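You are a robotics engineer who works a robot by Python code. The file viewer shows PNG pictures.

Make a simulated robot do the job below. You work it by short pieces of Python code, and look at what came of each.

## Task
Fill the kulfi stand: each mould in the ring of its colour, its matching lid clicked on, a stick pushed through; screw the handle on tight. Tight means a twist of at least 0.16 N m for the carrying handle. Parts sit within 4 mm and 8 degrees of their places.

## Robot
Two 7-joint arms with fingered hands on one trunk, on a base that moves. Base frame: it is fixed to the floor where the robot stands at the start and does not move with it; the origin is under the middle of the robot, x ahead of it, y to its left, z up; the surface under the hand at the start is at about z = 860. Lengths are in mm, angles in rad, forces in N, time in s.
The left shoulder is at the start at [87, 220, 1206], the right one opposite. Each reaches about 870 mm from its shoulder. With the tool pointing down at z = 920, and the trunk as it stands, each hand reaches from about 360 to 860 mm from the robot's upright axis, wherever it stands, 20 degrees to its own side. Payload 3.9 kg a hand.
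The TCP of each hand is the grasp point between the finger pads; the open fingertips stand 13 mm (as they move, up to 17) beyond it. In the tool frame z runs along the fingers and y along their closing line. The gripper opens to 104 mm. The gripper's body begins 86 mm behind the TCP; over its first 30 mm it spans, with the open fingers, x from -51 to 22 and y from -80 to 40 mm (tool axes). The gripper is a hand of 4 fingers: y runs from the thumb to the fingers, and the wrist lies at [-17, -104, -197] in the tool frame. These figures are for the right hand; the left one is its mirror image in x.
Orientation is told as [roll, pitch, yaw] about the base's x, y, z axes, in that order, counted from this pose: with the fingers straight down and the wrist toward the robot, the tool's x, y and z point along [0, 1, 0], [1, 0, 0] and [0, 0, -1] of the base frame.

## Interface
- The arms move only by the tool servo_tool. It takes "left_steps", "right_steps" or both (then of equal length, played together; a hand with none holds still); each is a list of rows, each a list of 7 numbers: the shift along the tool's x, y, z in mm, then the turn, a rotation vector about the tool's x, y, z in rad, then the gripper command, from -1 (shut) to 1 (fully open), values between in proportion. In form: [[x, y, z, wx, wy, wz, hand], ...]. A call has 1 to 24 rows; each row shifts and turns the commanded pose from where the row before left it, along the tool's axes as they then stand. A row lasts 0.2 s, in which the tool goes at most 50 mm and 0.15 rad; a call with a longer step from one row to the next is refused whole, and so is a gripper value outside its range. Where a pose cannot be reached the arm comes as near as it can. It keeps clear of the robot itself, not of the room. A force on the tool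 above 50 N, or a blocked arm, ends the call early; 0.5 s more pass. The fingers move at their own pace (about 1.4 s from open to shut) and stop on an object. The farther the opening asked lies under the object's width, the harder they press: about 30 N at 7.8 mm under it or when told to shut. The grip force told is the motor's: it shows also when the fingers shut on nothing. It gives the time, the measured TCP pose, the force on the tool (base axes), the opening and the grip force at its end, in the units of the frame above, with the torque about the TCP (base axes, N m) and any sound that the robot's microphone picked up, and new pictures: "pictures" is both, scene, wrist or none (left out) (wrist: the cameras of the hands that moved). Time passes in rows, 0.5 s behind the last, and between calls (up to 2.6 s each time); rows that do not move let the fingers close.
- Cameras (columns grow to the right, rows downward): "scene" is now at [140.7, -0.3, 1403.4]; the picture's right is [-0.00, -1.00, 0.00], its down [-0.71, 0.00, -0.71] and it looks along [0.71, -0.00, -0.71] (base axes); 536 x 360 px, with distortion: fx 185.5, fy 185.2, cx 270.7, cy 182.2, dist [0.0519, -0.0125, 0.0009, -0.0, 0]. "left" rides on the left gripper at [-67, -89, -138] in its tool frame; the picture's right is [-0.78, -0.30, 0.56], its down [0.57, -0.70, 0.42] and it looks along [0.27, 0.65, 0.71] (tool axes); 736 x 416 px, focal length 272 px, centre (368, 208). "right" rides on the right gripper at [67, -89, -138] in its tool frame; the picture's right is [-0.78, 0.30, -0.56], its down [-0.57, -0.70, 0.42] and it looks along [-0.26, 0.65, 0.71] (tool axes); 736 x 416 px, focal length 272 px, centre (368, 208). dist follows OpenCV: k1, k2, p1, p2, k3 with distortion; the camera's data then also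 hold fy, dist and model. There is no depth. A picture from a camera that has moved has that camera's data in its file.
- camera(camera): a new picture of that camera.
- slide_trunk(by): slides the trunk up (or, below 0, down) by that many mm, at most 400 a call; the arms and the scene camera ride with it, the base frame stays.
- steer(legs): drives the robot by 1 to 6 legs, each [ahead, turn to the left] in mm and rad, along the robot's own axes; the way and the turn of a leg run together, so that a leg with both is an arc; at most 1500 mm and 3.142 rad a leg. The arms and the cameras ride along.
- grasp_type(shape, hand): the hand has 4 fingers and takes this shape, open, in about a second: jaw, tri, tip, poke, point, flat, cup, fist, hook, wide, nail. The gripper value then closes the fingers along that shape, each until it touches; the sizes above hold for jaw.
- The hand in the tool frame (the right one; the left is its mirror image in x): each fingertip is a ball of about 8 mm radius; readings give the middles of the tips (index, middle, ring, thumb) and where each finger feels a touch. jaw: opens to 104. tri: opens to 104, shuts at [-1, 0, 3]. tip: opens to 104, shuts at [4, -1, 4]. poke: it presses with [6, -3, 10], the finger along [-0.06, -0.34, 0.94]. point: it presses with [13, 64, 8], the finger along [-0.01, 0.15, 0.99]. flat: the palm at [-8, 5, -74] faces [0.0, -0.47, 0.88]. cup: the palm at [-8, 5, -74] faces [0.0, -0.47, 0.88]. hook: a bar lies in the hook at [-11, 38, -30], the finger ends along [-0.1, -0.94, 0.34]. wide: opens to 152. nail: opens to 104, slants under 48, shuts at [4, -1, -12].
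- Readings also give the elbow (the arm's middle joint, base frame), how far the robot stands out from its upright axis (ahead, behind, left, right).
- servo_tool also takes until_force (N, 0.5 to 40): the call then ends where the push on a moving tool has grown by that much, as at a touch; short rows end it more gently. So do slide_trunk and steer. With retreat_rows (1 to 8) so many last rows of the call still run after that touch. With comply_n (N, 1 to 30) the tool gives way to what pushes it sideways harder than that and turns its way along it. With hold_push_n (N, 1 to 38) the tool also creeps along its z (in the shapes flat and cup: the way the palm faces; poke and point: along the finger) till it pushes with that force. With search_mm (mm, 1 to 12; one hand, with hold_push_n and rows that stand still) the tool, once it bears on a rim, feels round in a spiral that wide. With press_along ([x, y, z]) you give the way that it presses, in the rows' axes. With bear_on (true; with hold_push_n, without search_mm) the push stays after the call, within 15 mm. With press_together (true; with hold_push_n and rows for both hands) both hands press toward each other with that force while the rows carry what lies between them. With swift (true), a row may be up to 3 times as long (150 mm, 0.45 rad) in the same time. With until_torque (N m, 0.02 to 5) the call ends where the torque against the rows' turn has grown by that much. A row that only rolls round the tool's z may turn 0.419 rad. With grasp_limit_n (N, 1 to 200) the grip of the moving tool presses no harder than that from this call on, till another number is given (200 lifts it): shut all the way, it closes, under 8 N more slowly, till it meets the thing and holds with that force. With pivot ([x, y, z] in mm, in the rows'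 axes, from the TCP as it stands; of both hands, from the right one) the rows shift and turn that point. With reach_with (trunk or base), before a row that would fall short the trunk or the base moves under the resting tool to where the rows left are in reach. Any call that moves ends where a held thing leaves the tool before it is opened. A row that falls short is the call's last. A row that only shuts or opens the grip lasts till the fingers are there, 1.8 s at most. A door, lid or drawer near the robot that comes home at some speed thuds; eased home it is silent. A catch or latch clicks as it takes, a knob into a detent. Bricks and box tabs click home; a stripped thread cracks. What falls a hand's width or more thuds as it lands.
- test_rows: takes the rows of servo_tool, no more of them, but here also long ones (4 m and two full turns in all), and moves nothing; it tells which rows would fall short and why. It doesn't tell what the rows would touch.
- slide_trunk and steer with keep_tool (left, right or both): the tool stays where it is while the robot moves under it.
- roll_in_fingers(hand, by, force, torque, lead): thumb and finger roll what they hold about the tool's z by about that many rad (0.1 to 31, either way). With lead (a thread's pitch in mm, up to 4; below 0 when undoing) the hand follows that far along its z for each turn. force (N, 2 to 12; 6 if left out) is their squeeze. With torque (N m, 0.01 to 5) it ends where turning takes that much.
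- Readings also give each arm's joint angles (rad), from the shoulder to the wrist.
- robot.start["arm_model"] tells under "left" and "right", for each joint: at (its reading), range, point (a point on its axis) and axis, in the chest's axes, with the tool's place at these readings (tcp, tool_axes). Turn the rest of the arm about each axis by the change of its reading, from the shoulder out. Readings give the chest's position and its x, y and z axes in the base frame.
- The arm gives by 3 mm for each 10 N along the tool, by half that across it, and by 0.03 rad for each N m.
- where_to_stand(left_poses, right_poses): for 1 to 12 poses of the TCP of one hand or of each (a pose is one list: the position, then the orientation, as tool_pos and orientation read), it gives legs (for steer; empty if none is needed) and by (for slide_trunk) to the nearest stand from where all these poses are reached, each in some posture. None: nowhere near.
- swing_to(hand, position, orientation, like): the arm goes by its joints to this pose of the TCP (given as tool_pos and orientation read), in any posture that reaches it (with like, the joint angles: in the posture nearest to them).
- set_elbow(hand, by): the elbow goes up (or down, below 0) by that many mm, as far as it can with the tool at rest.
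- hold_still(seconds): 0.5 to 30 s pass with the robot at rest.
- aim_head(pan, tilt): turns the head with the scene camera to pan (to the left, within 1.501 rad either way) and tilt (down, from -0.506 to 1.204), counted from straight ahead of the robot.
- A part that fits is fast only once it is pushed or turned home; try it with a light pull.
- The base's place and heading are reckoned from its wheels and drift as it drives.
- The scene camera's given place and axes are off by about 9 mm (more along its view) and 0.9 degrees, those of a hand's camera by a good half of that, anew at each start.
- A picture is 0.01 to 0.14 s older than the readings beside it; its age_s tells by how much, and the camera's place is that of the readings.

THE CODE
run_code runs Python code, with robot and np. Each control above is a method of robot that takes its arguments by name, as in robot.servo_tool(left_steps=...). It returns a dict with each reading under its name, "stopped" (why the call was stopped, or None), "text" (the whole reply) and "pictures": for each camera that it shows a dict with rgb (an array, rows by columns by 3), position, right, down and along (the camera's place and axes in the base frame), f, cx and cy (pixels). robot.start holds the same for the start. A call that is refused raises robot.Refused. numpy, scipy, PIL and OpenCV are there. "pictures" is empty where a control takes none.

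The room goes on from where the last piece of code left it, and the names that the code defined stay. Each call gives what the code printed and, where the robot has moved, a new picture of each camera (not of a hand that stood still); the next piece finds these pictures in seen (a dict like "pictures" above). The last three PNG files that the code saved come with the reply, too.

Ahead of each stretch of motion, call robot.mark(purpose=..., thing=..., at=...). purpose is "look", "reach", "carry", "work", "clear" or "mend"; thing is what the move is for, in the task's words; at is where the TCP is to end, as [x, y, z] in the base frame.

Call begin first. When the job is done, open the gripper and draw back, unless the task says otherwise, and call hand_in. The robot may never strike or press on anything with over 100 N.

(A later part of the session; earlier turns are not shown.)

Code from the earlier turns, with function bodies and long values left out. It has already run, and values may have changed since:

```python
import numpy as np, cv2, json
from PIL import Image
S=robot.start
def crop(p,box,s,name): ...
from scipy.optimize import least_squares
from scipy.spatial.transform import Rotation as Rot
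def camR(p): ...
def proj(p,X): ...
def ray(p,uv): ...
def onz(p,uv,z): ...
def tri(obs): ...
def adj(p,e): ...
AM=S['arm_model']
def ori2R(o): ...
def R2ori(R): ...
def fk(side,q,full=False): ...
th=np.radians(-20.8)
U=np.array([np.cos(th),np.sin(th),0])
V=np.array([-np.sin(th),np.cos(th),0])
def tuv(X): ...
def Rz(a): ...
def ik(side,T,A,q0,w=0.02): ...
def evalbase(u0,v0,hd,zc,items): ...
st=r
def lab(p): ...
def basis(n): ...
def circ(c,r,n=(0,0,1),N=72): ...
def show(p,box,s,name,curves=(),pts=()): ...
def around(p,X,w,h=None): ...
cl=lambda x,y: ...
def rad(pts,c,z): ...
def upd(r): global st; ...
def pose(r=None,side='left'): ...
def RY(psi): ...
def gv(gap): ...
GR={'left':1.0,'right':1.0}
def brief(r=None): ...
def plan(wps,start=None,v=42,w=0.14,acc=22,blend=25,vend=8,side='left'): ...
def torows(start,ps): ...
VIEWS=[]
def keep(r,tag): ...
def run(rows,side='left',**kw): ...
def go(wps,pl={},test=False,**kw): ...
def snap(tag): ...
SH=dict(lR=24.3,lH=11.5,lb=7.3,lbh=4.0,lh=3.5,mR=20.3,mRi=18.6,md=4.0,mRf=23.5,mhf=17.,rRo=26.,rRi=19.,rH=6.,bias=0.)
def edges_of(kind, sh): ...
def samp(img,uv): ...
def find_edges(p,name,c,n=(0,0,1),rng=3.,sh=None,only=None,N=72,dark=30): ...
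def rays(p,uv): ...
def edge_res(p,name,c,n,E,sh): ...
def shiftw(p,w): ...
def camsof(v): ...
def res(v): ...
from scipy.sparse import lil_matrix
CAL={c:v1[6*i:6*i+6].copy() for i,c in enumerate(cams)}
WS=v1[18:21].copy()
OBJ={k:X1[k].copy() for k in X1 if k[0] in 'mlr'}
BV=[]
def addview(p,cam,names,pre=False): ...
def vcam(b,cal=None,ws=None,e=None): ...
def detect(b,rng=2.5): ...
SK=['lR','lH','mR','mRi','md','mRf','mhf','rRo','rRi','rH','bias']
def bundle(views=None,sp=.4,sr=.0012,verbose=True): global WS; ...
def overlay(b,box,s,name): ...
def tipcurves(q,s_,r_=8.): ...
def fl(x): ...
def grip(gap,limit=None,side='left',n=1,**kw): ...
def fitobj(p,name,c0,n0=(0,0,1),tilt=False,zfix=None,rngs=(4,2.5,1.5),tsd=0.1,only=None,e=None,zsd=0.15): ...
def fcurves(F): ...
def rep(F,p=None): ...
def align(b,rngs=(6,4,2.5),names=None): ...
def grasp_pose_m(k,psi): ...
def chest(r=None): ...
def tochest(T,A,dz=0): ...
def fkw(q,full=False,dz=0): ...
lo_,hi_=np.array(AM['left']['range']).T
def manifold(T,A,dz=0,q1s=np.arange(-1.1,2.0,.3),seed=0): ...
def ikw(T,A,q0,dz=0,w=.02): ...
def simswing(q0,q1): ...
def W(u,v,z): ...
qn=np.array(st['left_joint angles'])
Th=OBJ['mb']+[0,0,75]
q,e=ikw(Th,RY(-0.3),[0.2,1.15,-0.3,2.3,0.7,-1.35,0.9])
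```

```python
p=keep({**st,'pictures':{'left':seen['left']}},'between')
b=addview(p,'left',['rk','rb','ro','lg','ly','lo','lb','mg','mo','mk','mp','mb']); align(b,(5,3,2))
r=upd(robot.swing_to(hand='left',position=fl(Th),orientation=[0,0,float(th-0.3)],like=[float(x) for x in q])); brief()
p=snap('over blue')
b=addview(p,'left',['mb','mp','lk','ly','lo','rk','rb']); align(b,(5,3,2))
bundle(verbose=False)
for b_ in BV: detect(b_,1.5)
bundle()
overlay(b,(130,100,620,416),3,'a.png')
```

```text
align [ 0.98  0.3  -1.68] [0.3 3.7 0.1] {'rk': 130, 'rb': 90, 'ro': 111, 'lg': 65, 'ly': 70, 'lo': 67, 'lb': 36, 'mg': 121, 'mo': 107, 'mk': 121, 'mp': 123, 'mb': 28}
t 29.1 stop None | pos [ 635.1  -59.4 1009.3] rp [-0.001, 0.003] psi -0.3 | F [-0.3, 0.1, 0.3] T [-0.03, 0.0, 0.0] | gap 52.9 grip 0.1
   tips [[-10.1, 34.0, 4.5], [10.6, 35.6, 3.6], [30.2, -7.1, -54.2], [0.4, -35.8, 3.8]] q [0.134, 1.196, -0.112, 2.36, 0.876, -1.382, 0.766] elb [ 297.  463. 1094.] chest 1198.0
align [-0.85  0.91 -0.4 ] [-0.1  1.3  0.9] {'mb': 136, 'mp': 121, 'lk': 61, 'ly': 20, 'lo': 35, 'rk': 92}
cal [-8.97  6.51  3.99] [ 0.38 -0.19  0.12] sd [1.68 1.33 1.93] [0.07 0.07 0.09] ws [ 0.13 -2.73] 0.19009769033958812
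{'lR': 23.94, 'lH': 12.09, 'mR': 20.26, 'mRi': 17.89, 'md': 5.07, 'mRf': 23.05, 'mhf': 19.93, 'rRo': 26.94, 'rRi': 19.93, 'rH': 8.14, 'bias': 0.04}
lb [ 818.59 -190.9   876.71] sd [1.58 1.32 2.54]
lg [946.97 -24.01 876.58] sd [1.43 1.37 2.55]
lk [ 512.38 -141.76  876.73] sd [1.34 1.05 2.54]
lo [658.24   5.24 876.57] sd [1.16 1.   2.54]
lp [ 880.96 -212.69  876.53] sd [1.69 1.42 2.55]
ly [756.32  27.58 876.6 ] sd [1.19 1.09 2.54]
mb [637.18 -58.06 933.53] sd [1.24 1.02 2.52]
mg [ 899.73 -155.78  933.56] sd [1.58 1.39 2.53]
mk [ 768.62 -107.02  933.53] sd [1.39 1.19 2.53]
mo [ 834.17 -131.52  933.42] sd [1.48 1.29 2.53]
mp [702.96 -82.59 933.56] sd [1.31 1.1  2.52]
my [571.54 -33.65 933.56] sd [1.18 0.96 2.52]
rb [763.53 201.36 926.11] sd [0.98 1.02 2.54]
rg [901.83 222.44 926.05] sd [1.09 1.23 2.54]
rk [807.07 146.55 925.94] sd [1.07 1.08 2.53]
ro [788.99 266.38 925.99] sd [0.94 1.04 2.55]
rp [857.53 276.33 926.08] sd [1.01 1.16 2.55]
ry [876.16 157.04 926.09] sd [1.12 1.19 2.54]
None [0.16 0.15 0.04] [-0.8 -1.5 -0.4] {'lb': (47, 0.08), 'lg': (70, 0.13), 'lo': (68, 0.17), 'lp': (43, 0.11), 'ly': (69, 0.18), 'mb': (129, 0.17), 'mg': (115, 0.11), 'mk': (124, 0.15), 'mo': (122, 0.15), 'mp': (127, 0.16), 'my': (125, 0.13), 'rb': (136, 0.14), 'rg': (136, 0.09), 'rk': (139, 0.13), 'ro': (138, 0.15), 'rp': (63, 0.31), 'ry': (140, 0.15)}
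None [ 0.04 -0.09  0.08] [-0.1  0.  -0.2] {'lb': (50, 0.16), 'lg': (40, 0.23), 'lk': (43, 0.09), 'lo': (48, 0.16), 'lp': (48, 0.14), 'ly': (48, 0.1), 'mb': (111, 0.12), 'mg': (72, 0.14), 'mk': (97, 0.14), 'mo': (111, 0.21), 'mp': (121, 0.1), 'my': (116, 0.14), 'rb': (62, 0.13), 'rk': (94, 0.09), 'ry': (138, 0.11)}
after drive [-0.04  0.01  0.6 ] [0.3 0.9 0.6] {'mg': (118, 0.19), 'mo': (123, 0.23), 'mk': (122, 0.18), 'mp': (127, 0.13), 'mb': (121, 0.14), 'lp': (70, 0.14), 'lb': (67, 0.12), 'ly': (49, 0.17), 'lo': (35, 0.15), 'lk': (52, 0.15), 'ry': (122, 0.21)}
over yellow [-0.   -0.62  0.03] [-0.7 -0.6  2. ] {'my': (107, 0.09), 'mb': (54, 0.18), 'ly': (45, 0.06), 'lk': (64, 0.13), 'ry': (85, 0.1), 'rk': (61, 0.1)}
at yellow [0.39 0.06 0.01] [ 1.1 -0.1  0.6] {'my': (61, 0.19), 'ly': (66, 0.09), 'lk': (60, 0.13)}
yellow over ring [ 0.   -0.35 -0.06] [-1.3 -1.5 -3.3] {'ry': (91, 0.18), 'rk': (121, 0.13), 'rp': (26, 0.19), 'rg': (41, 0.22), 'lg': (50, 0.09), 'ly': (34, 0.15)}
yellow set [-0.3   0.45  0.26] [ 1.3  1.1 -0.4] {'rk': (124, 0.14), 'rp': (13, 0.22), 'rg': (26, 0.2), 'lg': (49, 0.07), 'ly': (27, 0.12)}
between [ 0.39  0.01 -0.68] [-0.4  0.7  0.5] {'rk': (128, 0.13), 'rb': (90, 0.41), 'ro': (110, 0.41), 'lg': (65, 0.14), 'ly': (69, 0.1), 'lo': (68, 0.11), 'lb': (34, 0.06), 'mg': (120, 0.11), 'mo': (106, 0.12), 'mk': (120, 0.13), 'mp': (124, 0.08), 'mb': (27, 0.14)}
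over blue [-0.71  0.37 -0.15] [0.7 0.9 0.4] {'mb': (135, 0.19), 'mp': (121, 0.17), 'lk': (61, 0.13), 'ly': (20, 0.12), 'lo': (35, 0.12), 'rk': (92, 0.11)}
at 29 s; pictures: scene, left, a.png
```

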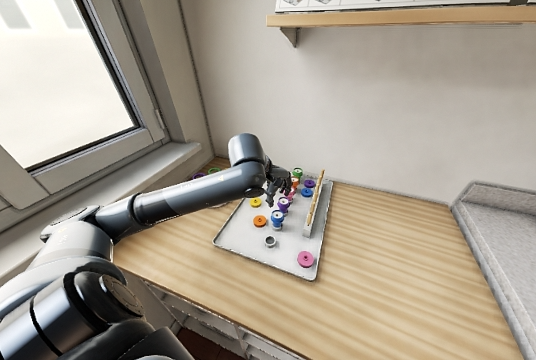

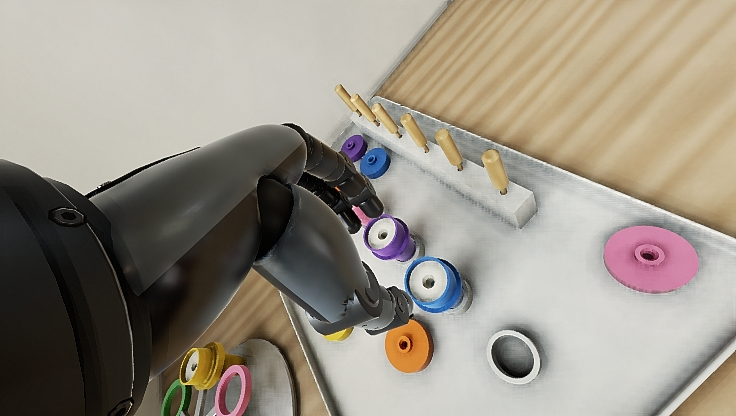

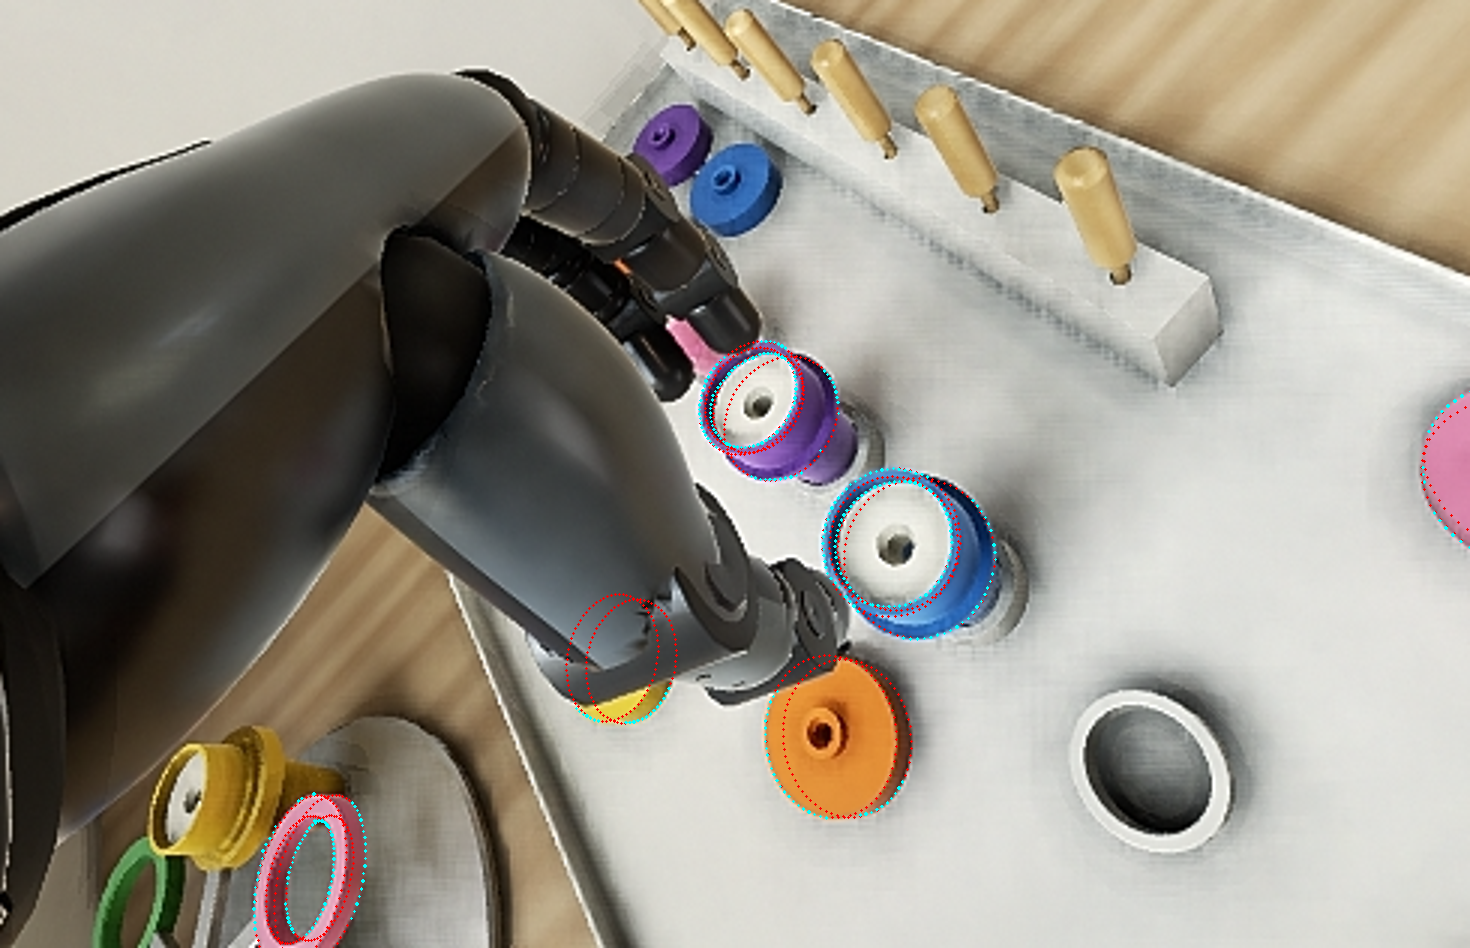

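```python
ims=[]
for i in [1,2,7,8]:
    p_=VIEWS[i]; q=adj(p_,CAL['left']); ims.append(show(q,(325,175,395,245),10,None,tipcurves(q,p_['st'],7))); print(i,p_['tag'],p_['st']['left_fingertips'][:2])
im=Image.new('RGB',(1400,1400))
for j,m in enumerate(ims): im.paste(m,(700*(j%2),700*(j//2)))
im.save('a.png')
for i in [3,4]:
    p_=VIEWS[i]; T,A=p_['tool']; F=fitobj(p_,'my',T+A@[4,0,-3.3],tilt=True,zfix=T[2]+3.3,zsd=.3); rep(F,p_)
```

```text
1 over yellow [[-10.0, 38.4, 4.5], [10.9, 38.2, 4.0]]
2 at yellow [[-10.9, 34.8, 3.9], [10.8, 34.8, 3.8]]
7 between [[-10.1, 34.0, 4.5], [10.6, 35.6, 3.6]]
8 over blue [[-10.1, 34.0, 4.5], [10.6, 35.6, 3.6]]
my c [571.58 -31.37 933.54] tilt [1.26 1.54] sd [0.21 0.17 0.3 ] [0.4  0.59] n 49 med 0.13 in tool [ 5.27  0.52 -3.35]
my c [ 874.97  162.26 1016.82] tilt [1.02 2.95] sd [0.27 0.13 0.3 ] [0.46 1.13] n 36 med 0.07 in tool [ 4.88  0.25 -3.31]
at 29 s; pictures: a.png
```

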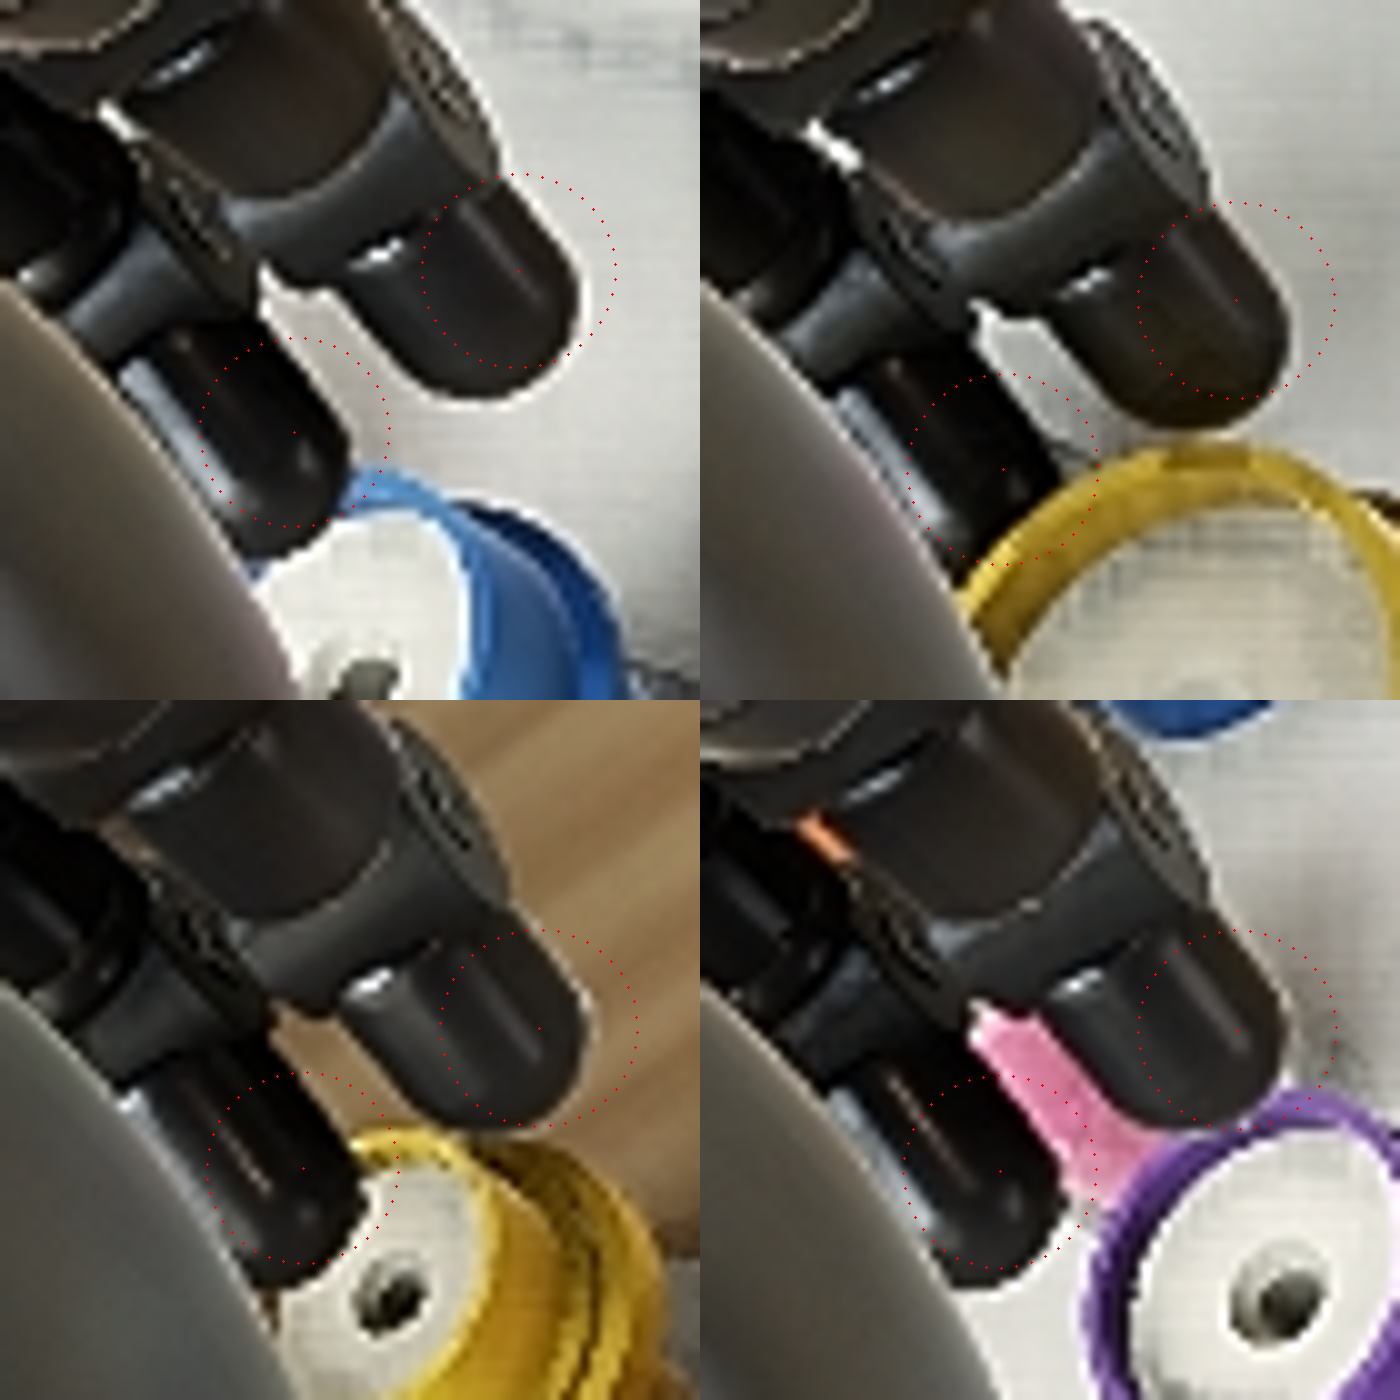

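```python
px=lambda x,y:np.array([325+x/10-.5,175+y/10-.5])
TIP=[(1,0,px(478,300)),(1,1,px(255,462)),(2,0,px(488,330)),(7,0,px(490,330)),(7,1,px(268,490))]
TIPW=[]
for i,j,uv in TIP:
    T,A=VIEWS[i]['tool']; TIPW.append((VIEWS[i],T+A@np.array(VIEWS[i]['st']['left_fingertips'][j]),uv))
def bundle(views=None,sp=.7,sr=.002,verbose=True):
    global WS
    views=views or BV
    names=sorted({k for b in views for k in b['E']}); nv=len(views)
    x0=np.r_[CAL['left'],CAL['right'],WS,[SH[k] for k in SK],np.concatenate([OBJ[k] for k in names]),np.concatenate([b['e'] for b in views])]
    io=15+len(SK); iv=io+3*len(names); sh0=dict(SH)
    grp={}
    for i,k in enumerate(names): grp.setdefault(k[0]+k[2:],[]).append(i)
    def f(x,pat=None):
        sh={**SH,**dict(zip(SK,x[15:io]))}; r=[]; cols=[]
        for j,b in enumerate(views):
            ci=0 if b['cam']=='left' else 6; e=x[iv+6*j:iv+6*j+6]; q=vcam(b,x[ci:ci+6],x[12:15],e)
            for k,E in b['E'].items():
                i=names.index(k); rr=edge_res(q,k,x[io+3*i:io+3*i+3],(0,0,1),E,sh)/0.25
                r.append(np.sign(rr)*np.sqrt(np.log1p(rr**2))*0.5); cols.append(list(range(ci,ci+6))+list(range(12,io))+list(range(io+3*i,io+3*i+3))+list(range(iv+6*j,iv+6*j+6)))
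            r.append(e/np.r_[[sp]*3,[sr]*3]); cols.append(list(range(iv+6*j,iv+6*j+6)))
        r.append(np.r_[x[:12]/np.tile(np.r_[[3.5]*3,[.006]*3],2),x[12:15]/[4,4,.02],(x[15:io]-[sh0[k] for k in SK])/2]); cols.append(list(range(io)))
        r.append(np.concatenate([(proj(adj(p_,x[:6]),X)[0]-uv)/1. for p_,X,uv in TIPW])); cols.append(list(range(6)))
        for g in grp.values():
            z=x[[io+3*i+2 for i in g]]; r.append((z-z.mean())/0.2); cols.append([io+3*i+2 for i in g])
        if pat:
            J=lil_matrix((sum(map(len,r)),len(x)),dtype=int); o=0
            for a,c in zip(r,cols): J[o:o+len(a),c]=1; o+=len(a)
            return J
        return np.concatenate(r)
    from scipy.optimize._numdiff import approx_derivative, group_columns
    Jp=f(x0,True).tocsr(); gp=group_columns(Jp)
    jac=lambda x: approx_derivative(f,x,method='2-point',abs_step=1e-5,sparsity=(Jp,gp)).toarray()
    s=least_squares(f,x0,jac=jac,x_scale='jac',max_nfev=25,ftol=1e-5); x=s.x
    CAL['left']=x[:6].copy();CAL['right']=x[6:12].copy();WS=x[12:15].copy(); SH.update(zip(SK,map(float,x[15:io])))
    for i,k in enumerate(names): OBJ[k]=x[io+3*i:io+3*i+3].copy()
    for j,b in enumerate(views): b['e']=x[iv+6*j:iv+6*j+6].copy()
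    sd=np.sqrt(np.diag(np.linalg.pinv(s.jac.T@s.jac)))
    if verbose:
        print('cal',x[:3],np.degrees(x[3:6]),'sd',sd[:3],np.degrees(sd[3:6]),'ws',WS[:2],WS[2]*57.3); print({k:round(SH[k],2) for k in SK})
        print('tips',[(proj(adj(p_,x[:6]),X)[0]-uv).round(1).tolist() for p_,X,uv in TIPW])
        for i,k in enumerate(names): print(k,OBJ[k],'sd',sd[io+3*i:io+3*i+3])
        for b in views:
            q=vcam(b); print(b['p'].get('tag'),b['e'][:3],(b['e'][3:]*1000).round(1),{k:round(float(np.median(np.abs(edge_res(q,k,OBJ[k],(0,0,1),E,SH)))),2) for k,E in b['E'].items()} if verbose==2 else '')
for k in list(OBJ):
    if k[0]=='r': OBJ[k+'2']=OBJ[k].copy()
for b in BV[6:]:
    b['names']=[k+'2' if k[0]=='r' else k for k in b['names']]; detect(b,2)
bundle(verbose=2)
for i in [3,4]:
    p_=VIEWS[i]; T,A=p_['tool']; dz=OBJ['my'][2]-930.2; F=fitobj(p_,'my',T+A@[1,-1,-dz],tilt=True,zfix=T[2]+dz,zsd=.3); rep(F,p_)
```

```text
cal [-6.19  5.19  3.47] [ 0.33 -0.24  0.03] sd [0.38 0.39 1.69] [0.08 0.07 0.09] ws [-0.67 -2.9 ] 0.3263295708388333
{'lR': 23.96, 'lH': 12.07, 'mR': 20.27, 'mRi': 17.89, 'md': 5.1, 'mRf': 23.07, 'mhf': 19.96, 'rRo': 26.97, 'rRi': 19.95, 'rH': 8.17, 'bias': 0.03}
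tips [[-0.1, -0.8], [0.0, -1.0], [0.7, -0.9], [0.7, 1.9], [-0.5, -0.2]]
lb [ 816.44 -193.46  875.85] sd [1.66 0.72 1.61]
lg [945.01 -26.76 875.77] sd [1.64 0.63 1.62]
lk [ 510.19 -143.95  875.93] sd [1.27 0.84 1.62]
lo [656.34   2.93 875.74] sd [1.22 0.53 1.61]
lp [ 878.75 -215.37  875.7 ] sd [1.8  0.77 1.62]
ly [754.48  25.14 875.78] sd [1.31 0.48 1.62]
mb [635.18 -60.39 932.75] sd [1.26 0.59 1.53]
mg [ 897.64 -158.5   932.76] sd [1.72 0.67 1.53]
mk [ 766.58 -109.56  932.72] sd [1.47 0.58 1.53]
mo [ 832.11 -134.15  932.62] sd [1.59 0.62 1.53]
mp [700.94 -85.01 932.77] sd [1.36 0.57 1.53]
my [569.56 -35.88 932.77] sd [1.18 0.63 1.53]
rb [761.97 199.01 925.31] sd [1.19 0.53 1.58]
rb2 [762.38 199.01 924.91] sd [1.19 0.54 1.59]
rg [900.44 219.85 925.21] sd [1.37 0.68 1.58]
rg2 [900.79 220.01 924.93] sd [1.39 0.76 1.59]
rk [805.51 144.05 925.11] sd [1.27 0.5  1.56]
rk2 [805.6  144.12 924.99] sd [1.27 0.5  1.57]
ro [787.41 263.99 925.21] sd [1.2  0.63 1.59]
ro2 [787.97 264.44 924.91] sd [1.2  0.67 1.59]
rp [856.42 273.98 925.24] sd [1.28 0.73 1.58]
rp2 [855.94 273.95 924.93] sd [1.37 0.8  1.59]
ry [874.68 154.44 925.25] sd [1.36 0.57 1.57]
None [ 0.15  0.32 -0.09] [-1.9 -2.1 -1.7] {'lb': 0.09, 'lg': 0.12, 'lo': 0.17, 'lp': 0.1, 'ly': 0.18, 'mb': 0.17, 'mg': 0.11, 'mk': 0.15, 'mo': 0.15, 'mp': 0.16, 'my': 0.13, 'rb': 0.14, 'rg': 0.09, 'rk': 0.14, 'ro': 0.16, 'rp': 0.22, 'ry': 0.14}
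None [ 0.19 -0.13  0.24] [-0.1 -0.1 -0.8] {'lb': 0.15, 'lg': 0.22, 'lk': 0.08, 'lo': 0.16, 'lp': 0.14, 'ly': 0.1, 'mb': 0.12, 'mg': 0.14, 'mk': 0.14, 'mo': 0.21, 'mp': 0.1, 'my': 0.14, 'rb': 0.14, 'rk': 0.09, 'ry': 0.12}
after drive [-0.02 -0.04  0.65] [0.9 1.  1.1] {'mg': 0.2, 'mo': 0.23, 'mk': 0.18, 'mp': 0.13, 'mb': 0.14, 'lp': 0.16, 'lb': 0.11, 'ly': 0.17, 'lo': 0.16, 'lk': 0.14, 'ry': 0.2}
over yellow [-0.39 -0.94  0.56] [-0.6 -0.4  2.6] {'my': 0.1, 'mb': 0.18, 'ly': 0.06, 'lk': 0.13, 'ry': 0.11, 'rk': 0.11}
at yellow [ 0.12 -0.28  0.54] [1.5 0.3 1.3] {'my': 0.19, 'ly': 0.1, 'lk': 0.13}
yellow over ring [ 0.03 -0.05 -0.45] [-0.6 -1.4 -4.2] {'ry': 0.17, 'rk': 0.14, 'rp': 0.21, 'rg': 0.28, 'lg': 0.06, 'ly': 0.15}
yellow set [-0.43  0.97  0.12] [ 1.8  0.5 -0.4] {'rk2': 0.14, 'rp2': 0.16, 'rg2': 0.12, 'lg': 0.05, 'ly': 0.15}
between [ 0.56  0.37 -1.11] [-0.   1.8  0.4] {'rk2': 0.11, 'rb2': 0.31, 'ro2': 0.35, 'lg': 0.09, 'ly': 0.11, 'lo': 0.12, 'lb': 0.05, 'mg': 0.11, 'mo': 0.12, 'mk': 0.13, 'mp': 0.07, 'mb': 0.13}
over blue [-0.88  0.49 -0.06] [0.7 0.8 1.1] {'mb': 0.18, 'mp': 0.17, 'lk': 0.12, 'ly': 0.13, 'lo': 0.09, 'rk2': 0.12}
my c [569.02 -33.25 932.8 ] tilt [1.21 1.55] sd [0.21 0.17 0.3 ] [0.41 0.59] n 49 med 0.13 in tool [ 2.09  0.44 -2.61]
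my c [ 874.06  159.2  1016.08] tilt [0.99 2.97] sd [0.27 0.13 0.3 ] [0.46 1.13] n 36 med 0.07 in tool [ 1.7   0.15 -2.58]
at 29 s; pictures: none, as the robot has not moved
```

```python
# depth of the camera along its view: the held mould's touch points put it about 2.5 mm farther back
def recal(dz):
    e=CAL['left'].copy(); d=np.array([0.03,0.16,1.])*dz   # along the ray to the grasp point
    CAL['left'][:3]+=d
    sh=camR(VIEWS[8]).T@d; sh[:2]=Rz(0.2)[:2,:2]@sh[:2]
    for k in OBJ: OBJ[k]=OBJ[k]+sh
    print(sh)
recal(-2.5)
CMD=[np.array(fl(Th)),RY(-0.3)]
def run(rows,side='left',gain=.3,**kw):
    r=upd(robot.servo_tool(**{side+'_steps':rows},**kw)); GR[side]=rows[-1][6]
    if side!='left': return r
    T,A=CMD[0].copy(),CMD[1].copy(); path=[(T,A)]
    for w in rows:
        T=T+A@np.array(w[:3]); A=A@Rot.from_rotvec(w[3:6]).as_matrix(); path.append((T,A))
    Tm,Am=pose(r); Fm=np.array(r.get('left_mean force',r['left_ft_force'])); Fm=Fm*(np.linalg.norm(Fm)>2)
    est=Tm-Fm*[.15,.15,.3]
    if r['stopped']:
        best=None
        for (a,Aa),(b_,Ab) in zip(path[:-1],path[1:]):
            d=b_-a; s=np.clip((est-a)@d/max(d@d,1e-9),0,1); x=a+s*d; e=np.linalg.norm(x-est)
            if best is None or e<best[0]: best=(e,x,Aa@Rot.from_rotvec(s*Rot.from_matrix(Aa.T@Ab).as_rotvec()).as_matrix())
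        T,A=best[1:]
    if kw.get('hold_push_n') or kw.get('comply_n'): T=est
    elif np.linalg.norm(Fm)==0 and any(np.abs(w[:6]).max()>0 for w in np.array(rows)):
        T=T+gain*(Tm-T); A=Rot.from_rotvec(gain*Rot.from_matrix(Am@A.T).as_rotvec()).as_matrix()@A
    CMD[0],CMD[1]=T,A; return r
def go(wps,pl={},test=False,**kw):
    s0,ps=plan(wps,start=(CMD[0],CMD[1]),**pl); rows=torows(s0,ps)
    if test:
        t=robot.test_rows(left_steps=rows[:24])['text']; print(len(rows),t.split('\n')[0]); return 'every row' in t
    while rows:
        n=len(rows) if len(rows)<=24 else (len(rows)+1)//2
        r=run(rows[:n],**kw); rows=rows[n:]
        if r['stopped']: break
    return r
def brief(r=None):
    r=r or st; T,A=pose(r); o=np.array(r['left_orientation'])
    print('t',r['t'],'| pos',T,'-cmd',(T-CMD[0]).round(1),'rp',o[:2].round(3).tolist(),'psi',round(o[2]-th,3),'| F',r.get('left_mean force',r['left_ft_force']),'T',r['left_ft_torque'],'| gap',r['left_finger_gap'],'grip',r['left_grasp_force'],'| q',np.round(r['left_joint angles'],2).tolist(),'elb',tuv(np.array(r['left_elbow'])).round(),'chest',r['chest position'][2])
    if 'left_touch' in r: print('    tips',r['left_fingertips'],'touch',r['left_touch'])
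    if r['stopped']: print('    STOP',r['stopped'][:110])
    for k in r:
        if k not in S and k not in('left_touch','left_mean force','right_mean force') and 'allow a turn' not in k and not k.startswith('stopped in'): print('   ',k,':',r[k])
def Z(z): return np.array([0,0,z],float)
MIN=np.array([0.5,-0.8,-3.0])   # mould rim's middle in the tool frame
def mtarget(c,psi): A=RY(psi); return c-A@MIN,A
print(OBJ['mb'],OBJ['rb2'])
Tg,A=mtarget(OBJ['mb'],-0.3)
r=go([(Tg+Z(28),A,gv(54)),(Tg,None,None)],pl=dict(v=28,vend=4,acc=16)); brief()
r=grip(0,limit=12,pictures='wrist'); brief(); p=keep(r,'holds blue')
F=fitobj(p,'mb',OBJ['mb'],tilt=True,zfix=OBJ['mb'][2],zsd=.3); rep(F,p)
show(F['q'],(300,150,480,350),6,'a.png',fcurves(F)+tipcurves(F['q'],r,7),[F['E'][:,1:3]])
```

```text
[-1.54 -0.16  2.  ]
[633.64 -60.55 934.75] [760.84 198.84 926.91]
t 30.6 | pos [634.5 -62.1 934.2] -cmd [ 0.5 -0.7  2.4] rp [0.002, -0.007] psi -0.3 | F [-0.2, 0.5, 2.6] T [-0.07, -0.14, 0.04] | gap 52.9 grip 0.1 | q [0.04, 1.13, -0.26, 2.31, 0.65, -1.23, 0.78] elb [ 278.  458. 1069.] chest 1197.0
    tips [[-10.1, 34.0, 4.5], [10.6, 35.6, 3.6], [30.2, -7.1, -54.2], [0.4, -35.8, 3.8]] touch [None, [12.7, 48.8, 0.7], None, None]
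t 32.3 | pos [634.7 -62.1 933.8] -cmd [ 0.7 -0.7  2. ] rp [0.002, -0.007] psi -0.3 | F [-0.8, 0.05, 3.12] T [-0.08, -0.1, 0.0] | gap 31.6 grip 11.7 | q [0.04, 1.13, -0.26, 2.31, 0.65, -1.23, 0.78] elb [ 279.  460. 1066.] chest 1197.0
    tips [[-9.1, 20.9, 3.4], [11.5, 23.0, 2.7], [30.6, -6.8, -58.8], [0.4, -25.9, 2.9]] touch [[-7.2, 16.9, 4.3], [9.9, 18.6, 3.6], None, [2.3, -19.9, 3.6]]
mb c [635.97 -60.28 934.76] tilt [2.11 0.68] sd [0.24 0.12 0.3 ] [0.48 0.71] n 40 med 0.07 in tool [ 2.22 -0.11 -0.95]
at 32 s; pictures: scene, left, a.png
```

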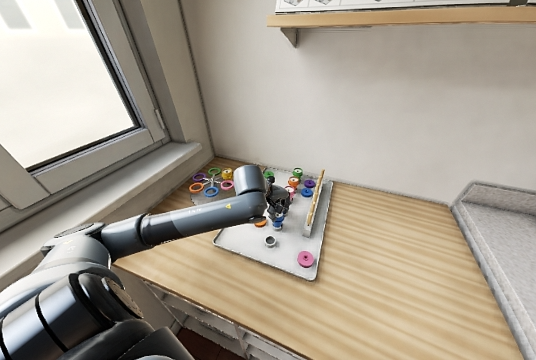

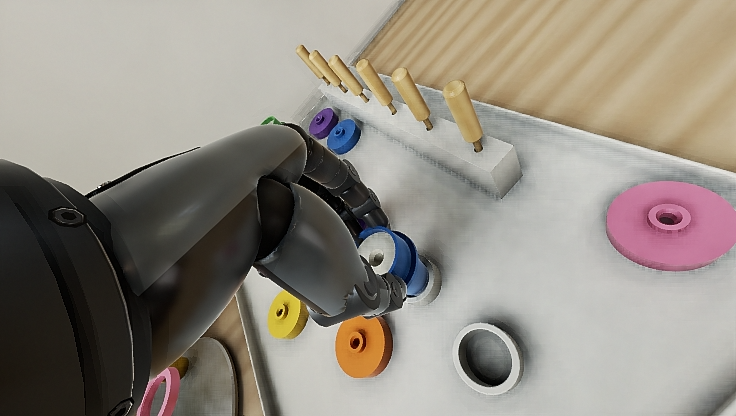

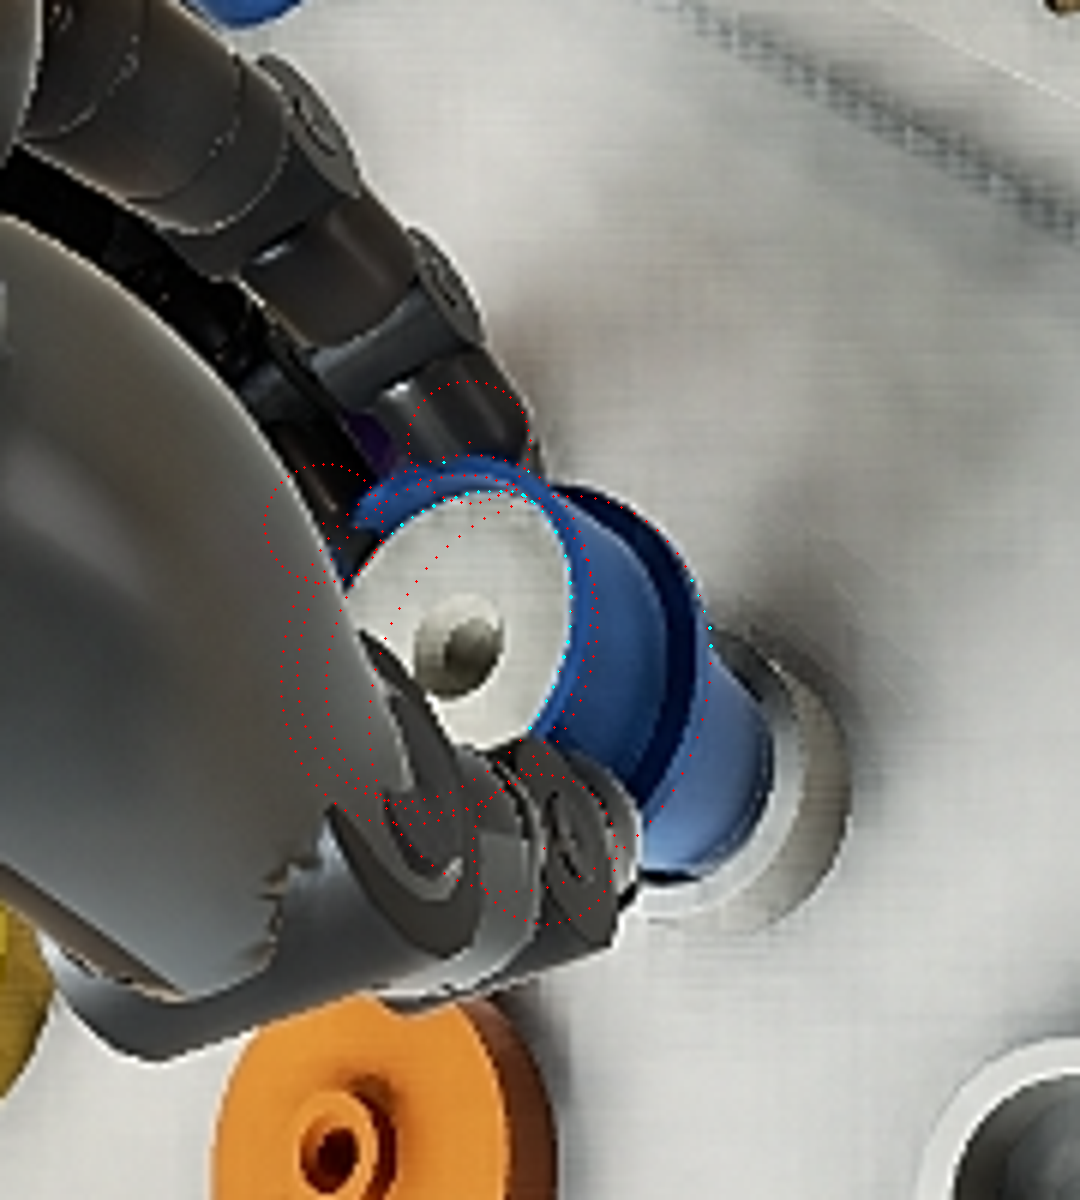

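```python
def carry_m(k,psi,inhand,via=None):
    ring=OBJ['r'+k+'2']; A=RY(psi); T0=CMD[0].copy()
    Tt=ring+Z(SH['mhf'])-A@inhand
    robot.mark(purpose="carry",thing=NAME[k]+" mould to its ring",at=fl(Tt))
    d=np.r_[(Tt-T0)[:2],0]; d/=np.linalg.norm(d)
    wp=[(T0+Z(45),None,None)]+(via or [(np.r_[(T0+d*50)[:2],1030],None,None)])+[(np.r_[(Tt-d*15)[:2],1030],A,None),(np.r_[Tt[:2],1008],A,None)]
    pl=dict(blend=[20]+[40]*(len(wp)-3)+[15],acc=15,vend=6)
    if not go(wp,pl=pl,test=True): return None
    r=go(wp,pl=pl,pictures='wrist'); brief(); return keep(r,k+' over ring')
NAME=dict(y='yellow',b='blue',p='purple',k='pink',o='orange',g='green')
OBJ['ry2']=OBJ['ry']+[0.3,0.1,-.2]
INH=np.array([2.1,-0.3,-1.])
p=carry_m('b',0.1,INH)
T,A=pose(); F=fitobj(p,'mb',T+A@INH,tilt=True,zfix=T[2]-INH[2],zsd=.3); rep(F,p)
G=fitobj(p,'rb',OBJ['rb2'],zfix=OBJ['rb2'][2]); rep(G); print(OBJ['rb2'])
show(F['q'],(300,150,520,370),5,'a.png',fcurves(F)+fcurves(G),[F['E'][:,1:3],G['E'][:,1:3]])
```

```text
12 every row is in reach
t 35.1 | pos [ 761.   197.  1008.4] -cmd [0.3 0.2 0.3] rp [0.0, -0.002] psi 0.098 | F [-0.2, 0.1, -0.8] T [0.02, 0.01, 0.02] | gap 30.9 grip 12.4 | q [-0.29, 1.09, 0.52, 2.0, 0.96, -1.34, 0.42] elb [ 206.  482. 1076.] chest 1197.7
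    tips [[-9.1, 20.9, 3.4], [12.1, 22.8, 3.5], [29.8, -5.5, -62.6], [0.4, -25.9, 2.9]] touch [[-6.2, 16.4, 4.2], [10.2, 18.2, 2.6], None, [1.6, -20.2, 3.5]]
mb c [ 760.5   198.51 1009.4 ] tilt [1.86 1.66] sd [0.3  0.14 0.3 ] [0.52 1.45] n 31 med 0.06 in tool [ 1.33 -0.88 -1.  ]
rb c [761.35 197.9  926.89] tilt [-0. -0.] sd [0.13 0.09 0.15] [0.01 0.01] n 88 med 0.24
[760.84 198.84 926.91]
at 35 s; pictures: scene, left, a.png
```

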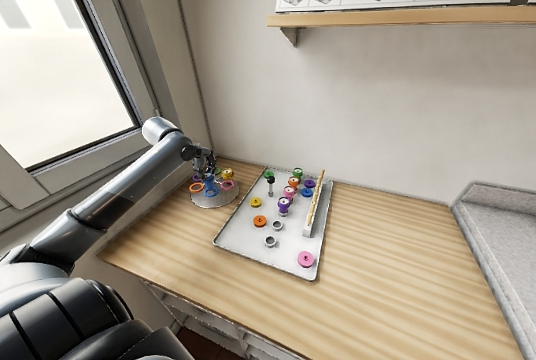

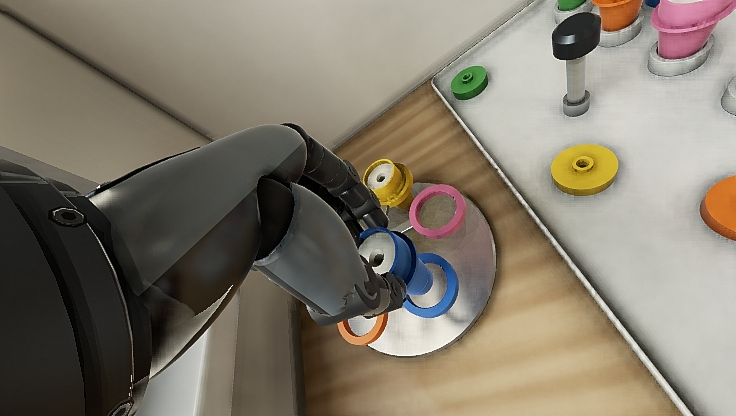

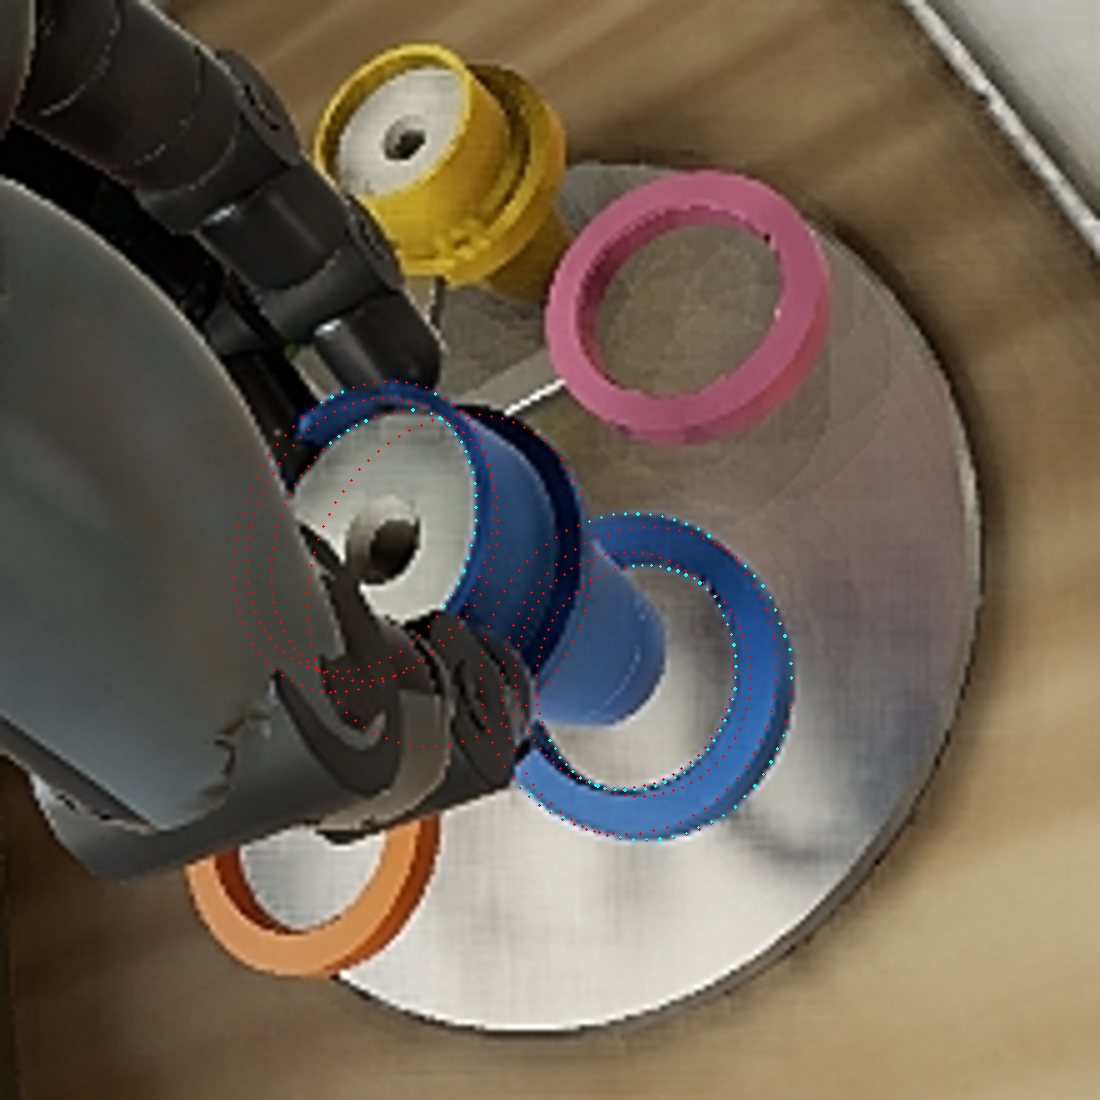

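```python
def insert_m(F,G,p,open_=46):
    T,A=p['tool']; fc=F['c']-F['n']*20
    Tt=T+(G['c']-fc); A=CMD[1]
    r=go([(Tt+Z(45),A,None),(Tt+Z(5),None,None)],pl=dict(v=22,acc=12,vend=4,blend=6)); brief()
    if r['stopped'] or np.linalg.norm(r['left_ft_force'])>5: return False
    r=go([(Tt+Z(-4),A,None)],pl=dict(v=3,vend=3),until_force=3); brief(); print('seat expected z',Tt[2])
    return abs(pose()[0][2]-Tt[2])<3
def release(k,thing,gap,rise=45):
    robot.mark(purpose="clear",thing=thing,at=fl(CMD[0]+Z(rise)))
    r=grip(gap); brief()
ok=insert_m(F,G,p); print(ok)
if ok:
    release('b','blue mould',46)
    Tg,A=mtarget(OBJ['mp'],0.0); T0=CMD[0].copy()
    robot.mark(purpose="reach",thing="purple mould",at=fl(Tg))
    r=go([(T0+Z(50),None,None),(np.r_[(Tg+V*30)[:2],1005],A,gv(48)),(Tg+Z(45),A,None)],pl=dict(blend=[25,25]),pictures='wrist'); brief(); p=keep(r,'over purple')
    F=fitobj(p,'mp',OBJ['mp'],tilt=True,zfix=OBJ['mp'][2]); rep(F,p); print(OBJ['mp'])
    show(F['q'],(130,100,620,416),3,'a.png',fcurves(F),[F['E'][:,1:3]])
```

```text
t 36.5 | pos [762.1 197.2 950.6] -cmd [-0.3  0.2 -0.2] rp [0.002, -0.002] psi 0.098 | F [-0.3, -0.1, -0.3] T [0.02, -0.01, 0.02] | gap 30.9 grip 11.9 | q [-0.32, 1.04, 0.42, 1.96, 0.88, -1.21, 0.42] elb [ 195.  479. 1062.] chest 1196.2
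    tips [[-9.1, 20.9, 3.4], [12.1, 22.8, 3.5], [29.8, -5.5, -62.6], [0.4, -25.9, 2.9]] touch [[-6.3, 16.6, 4.3], [10.4, 18.0, 3.6], None, [2.3, -20.2, 3.1]]
t 37.9 | pos [761.9 196.1 945.8] -cmd [-0.4 -0.6 -0. ] rp [0.002, -0.004] psi 0.098 | F [0.8, 0.6, 1.1] T [0.0, 0.01, 0.01] | gap 31.6 grip 12.1 | q [-0.32, 1.03, 0.4, 1.96, 0.87, -1.2, 0.42] elb [ 195.  475. 1060.] chest 1196.1
    tips [[-9.1, 20.9, 3.4], [11.9, 23.1, 3.1], [29.9, -3.9, -64.5], [0.4, -25.9, 2.9]] touch [[-5.6, 16.4, 3.9], [10.3, 17.8, 3.4], None, [0.7, -19.5, 3.9]]
    STOP stopped in row 3 (left hand): the force on the tool changed by as much as was asked; the commanded pose now li
seat expected z 945.8751426592751
True
t 39.4 | pos [762.1 196.2 945.4] -cmd [-0.2 -0.5 -0.4] rp [0.002, -0.002] psi 0.098 | F [-0.01, 0.0, 0.39] T [-0.01, 0.02, -0.01] | gap 45.5 grip 0.1 | q [-0.32, 1.03, 0.4, 1.96, 0.87, -1.2, 0.42] elb [ 195.  475. 1060.] chest 1196.2
t 42.1 | pos [700.6 -85.7 975.9] -cmd [ 0.4  0.2 -0.6] rp [0.002, 0.004] psi 0.002 | F [0.2, -0.8, 0.5] T [0.01, 0.0, -0.01] | gap 46.0 grip 0.0 | q [0.37, 1.03, -0.36, 2.1, 0.62, -1.48, 0.98] elb [ 344.  420. 1064.] chest 1196.2
mp c [700.8  -84.11 934.72] tilt [0.2  0.94] sd [0.11 0.1  0.15] [0.38 0.58] n 94 med 0.13 in tool [ 1.47 -0.21 41.18]
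[699.4  -85.18 934.78]
at 42 s; pictures: scene, left, a.png
```

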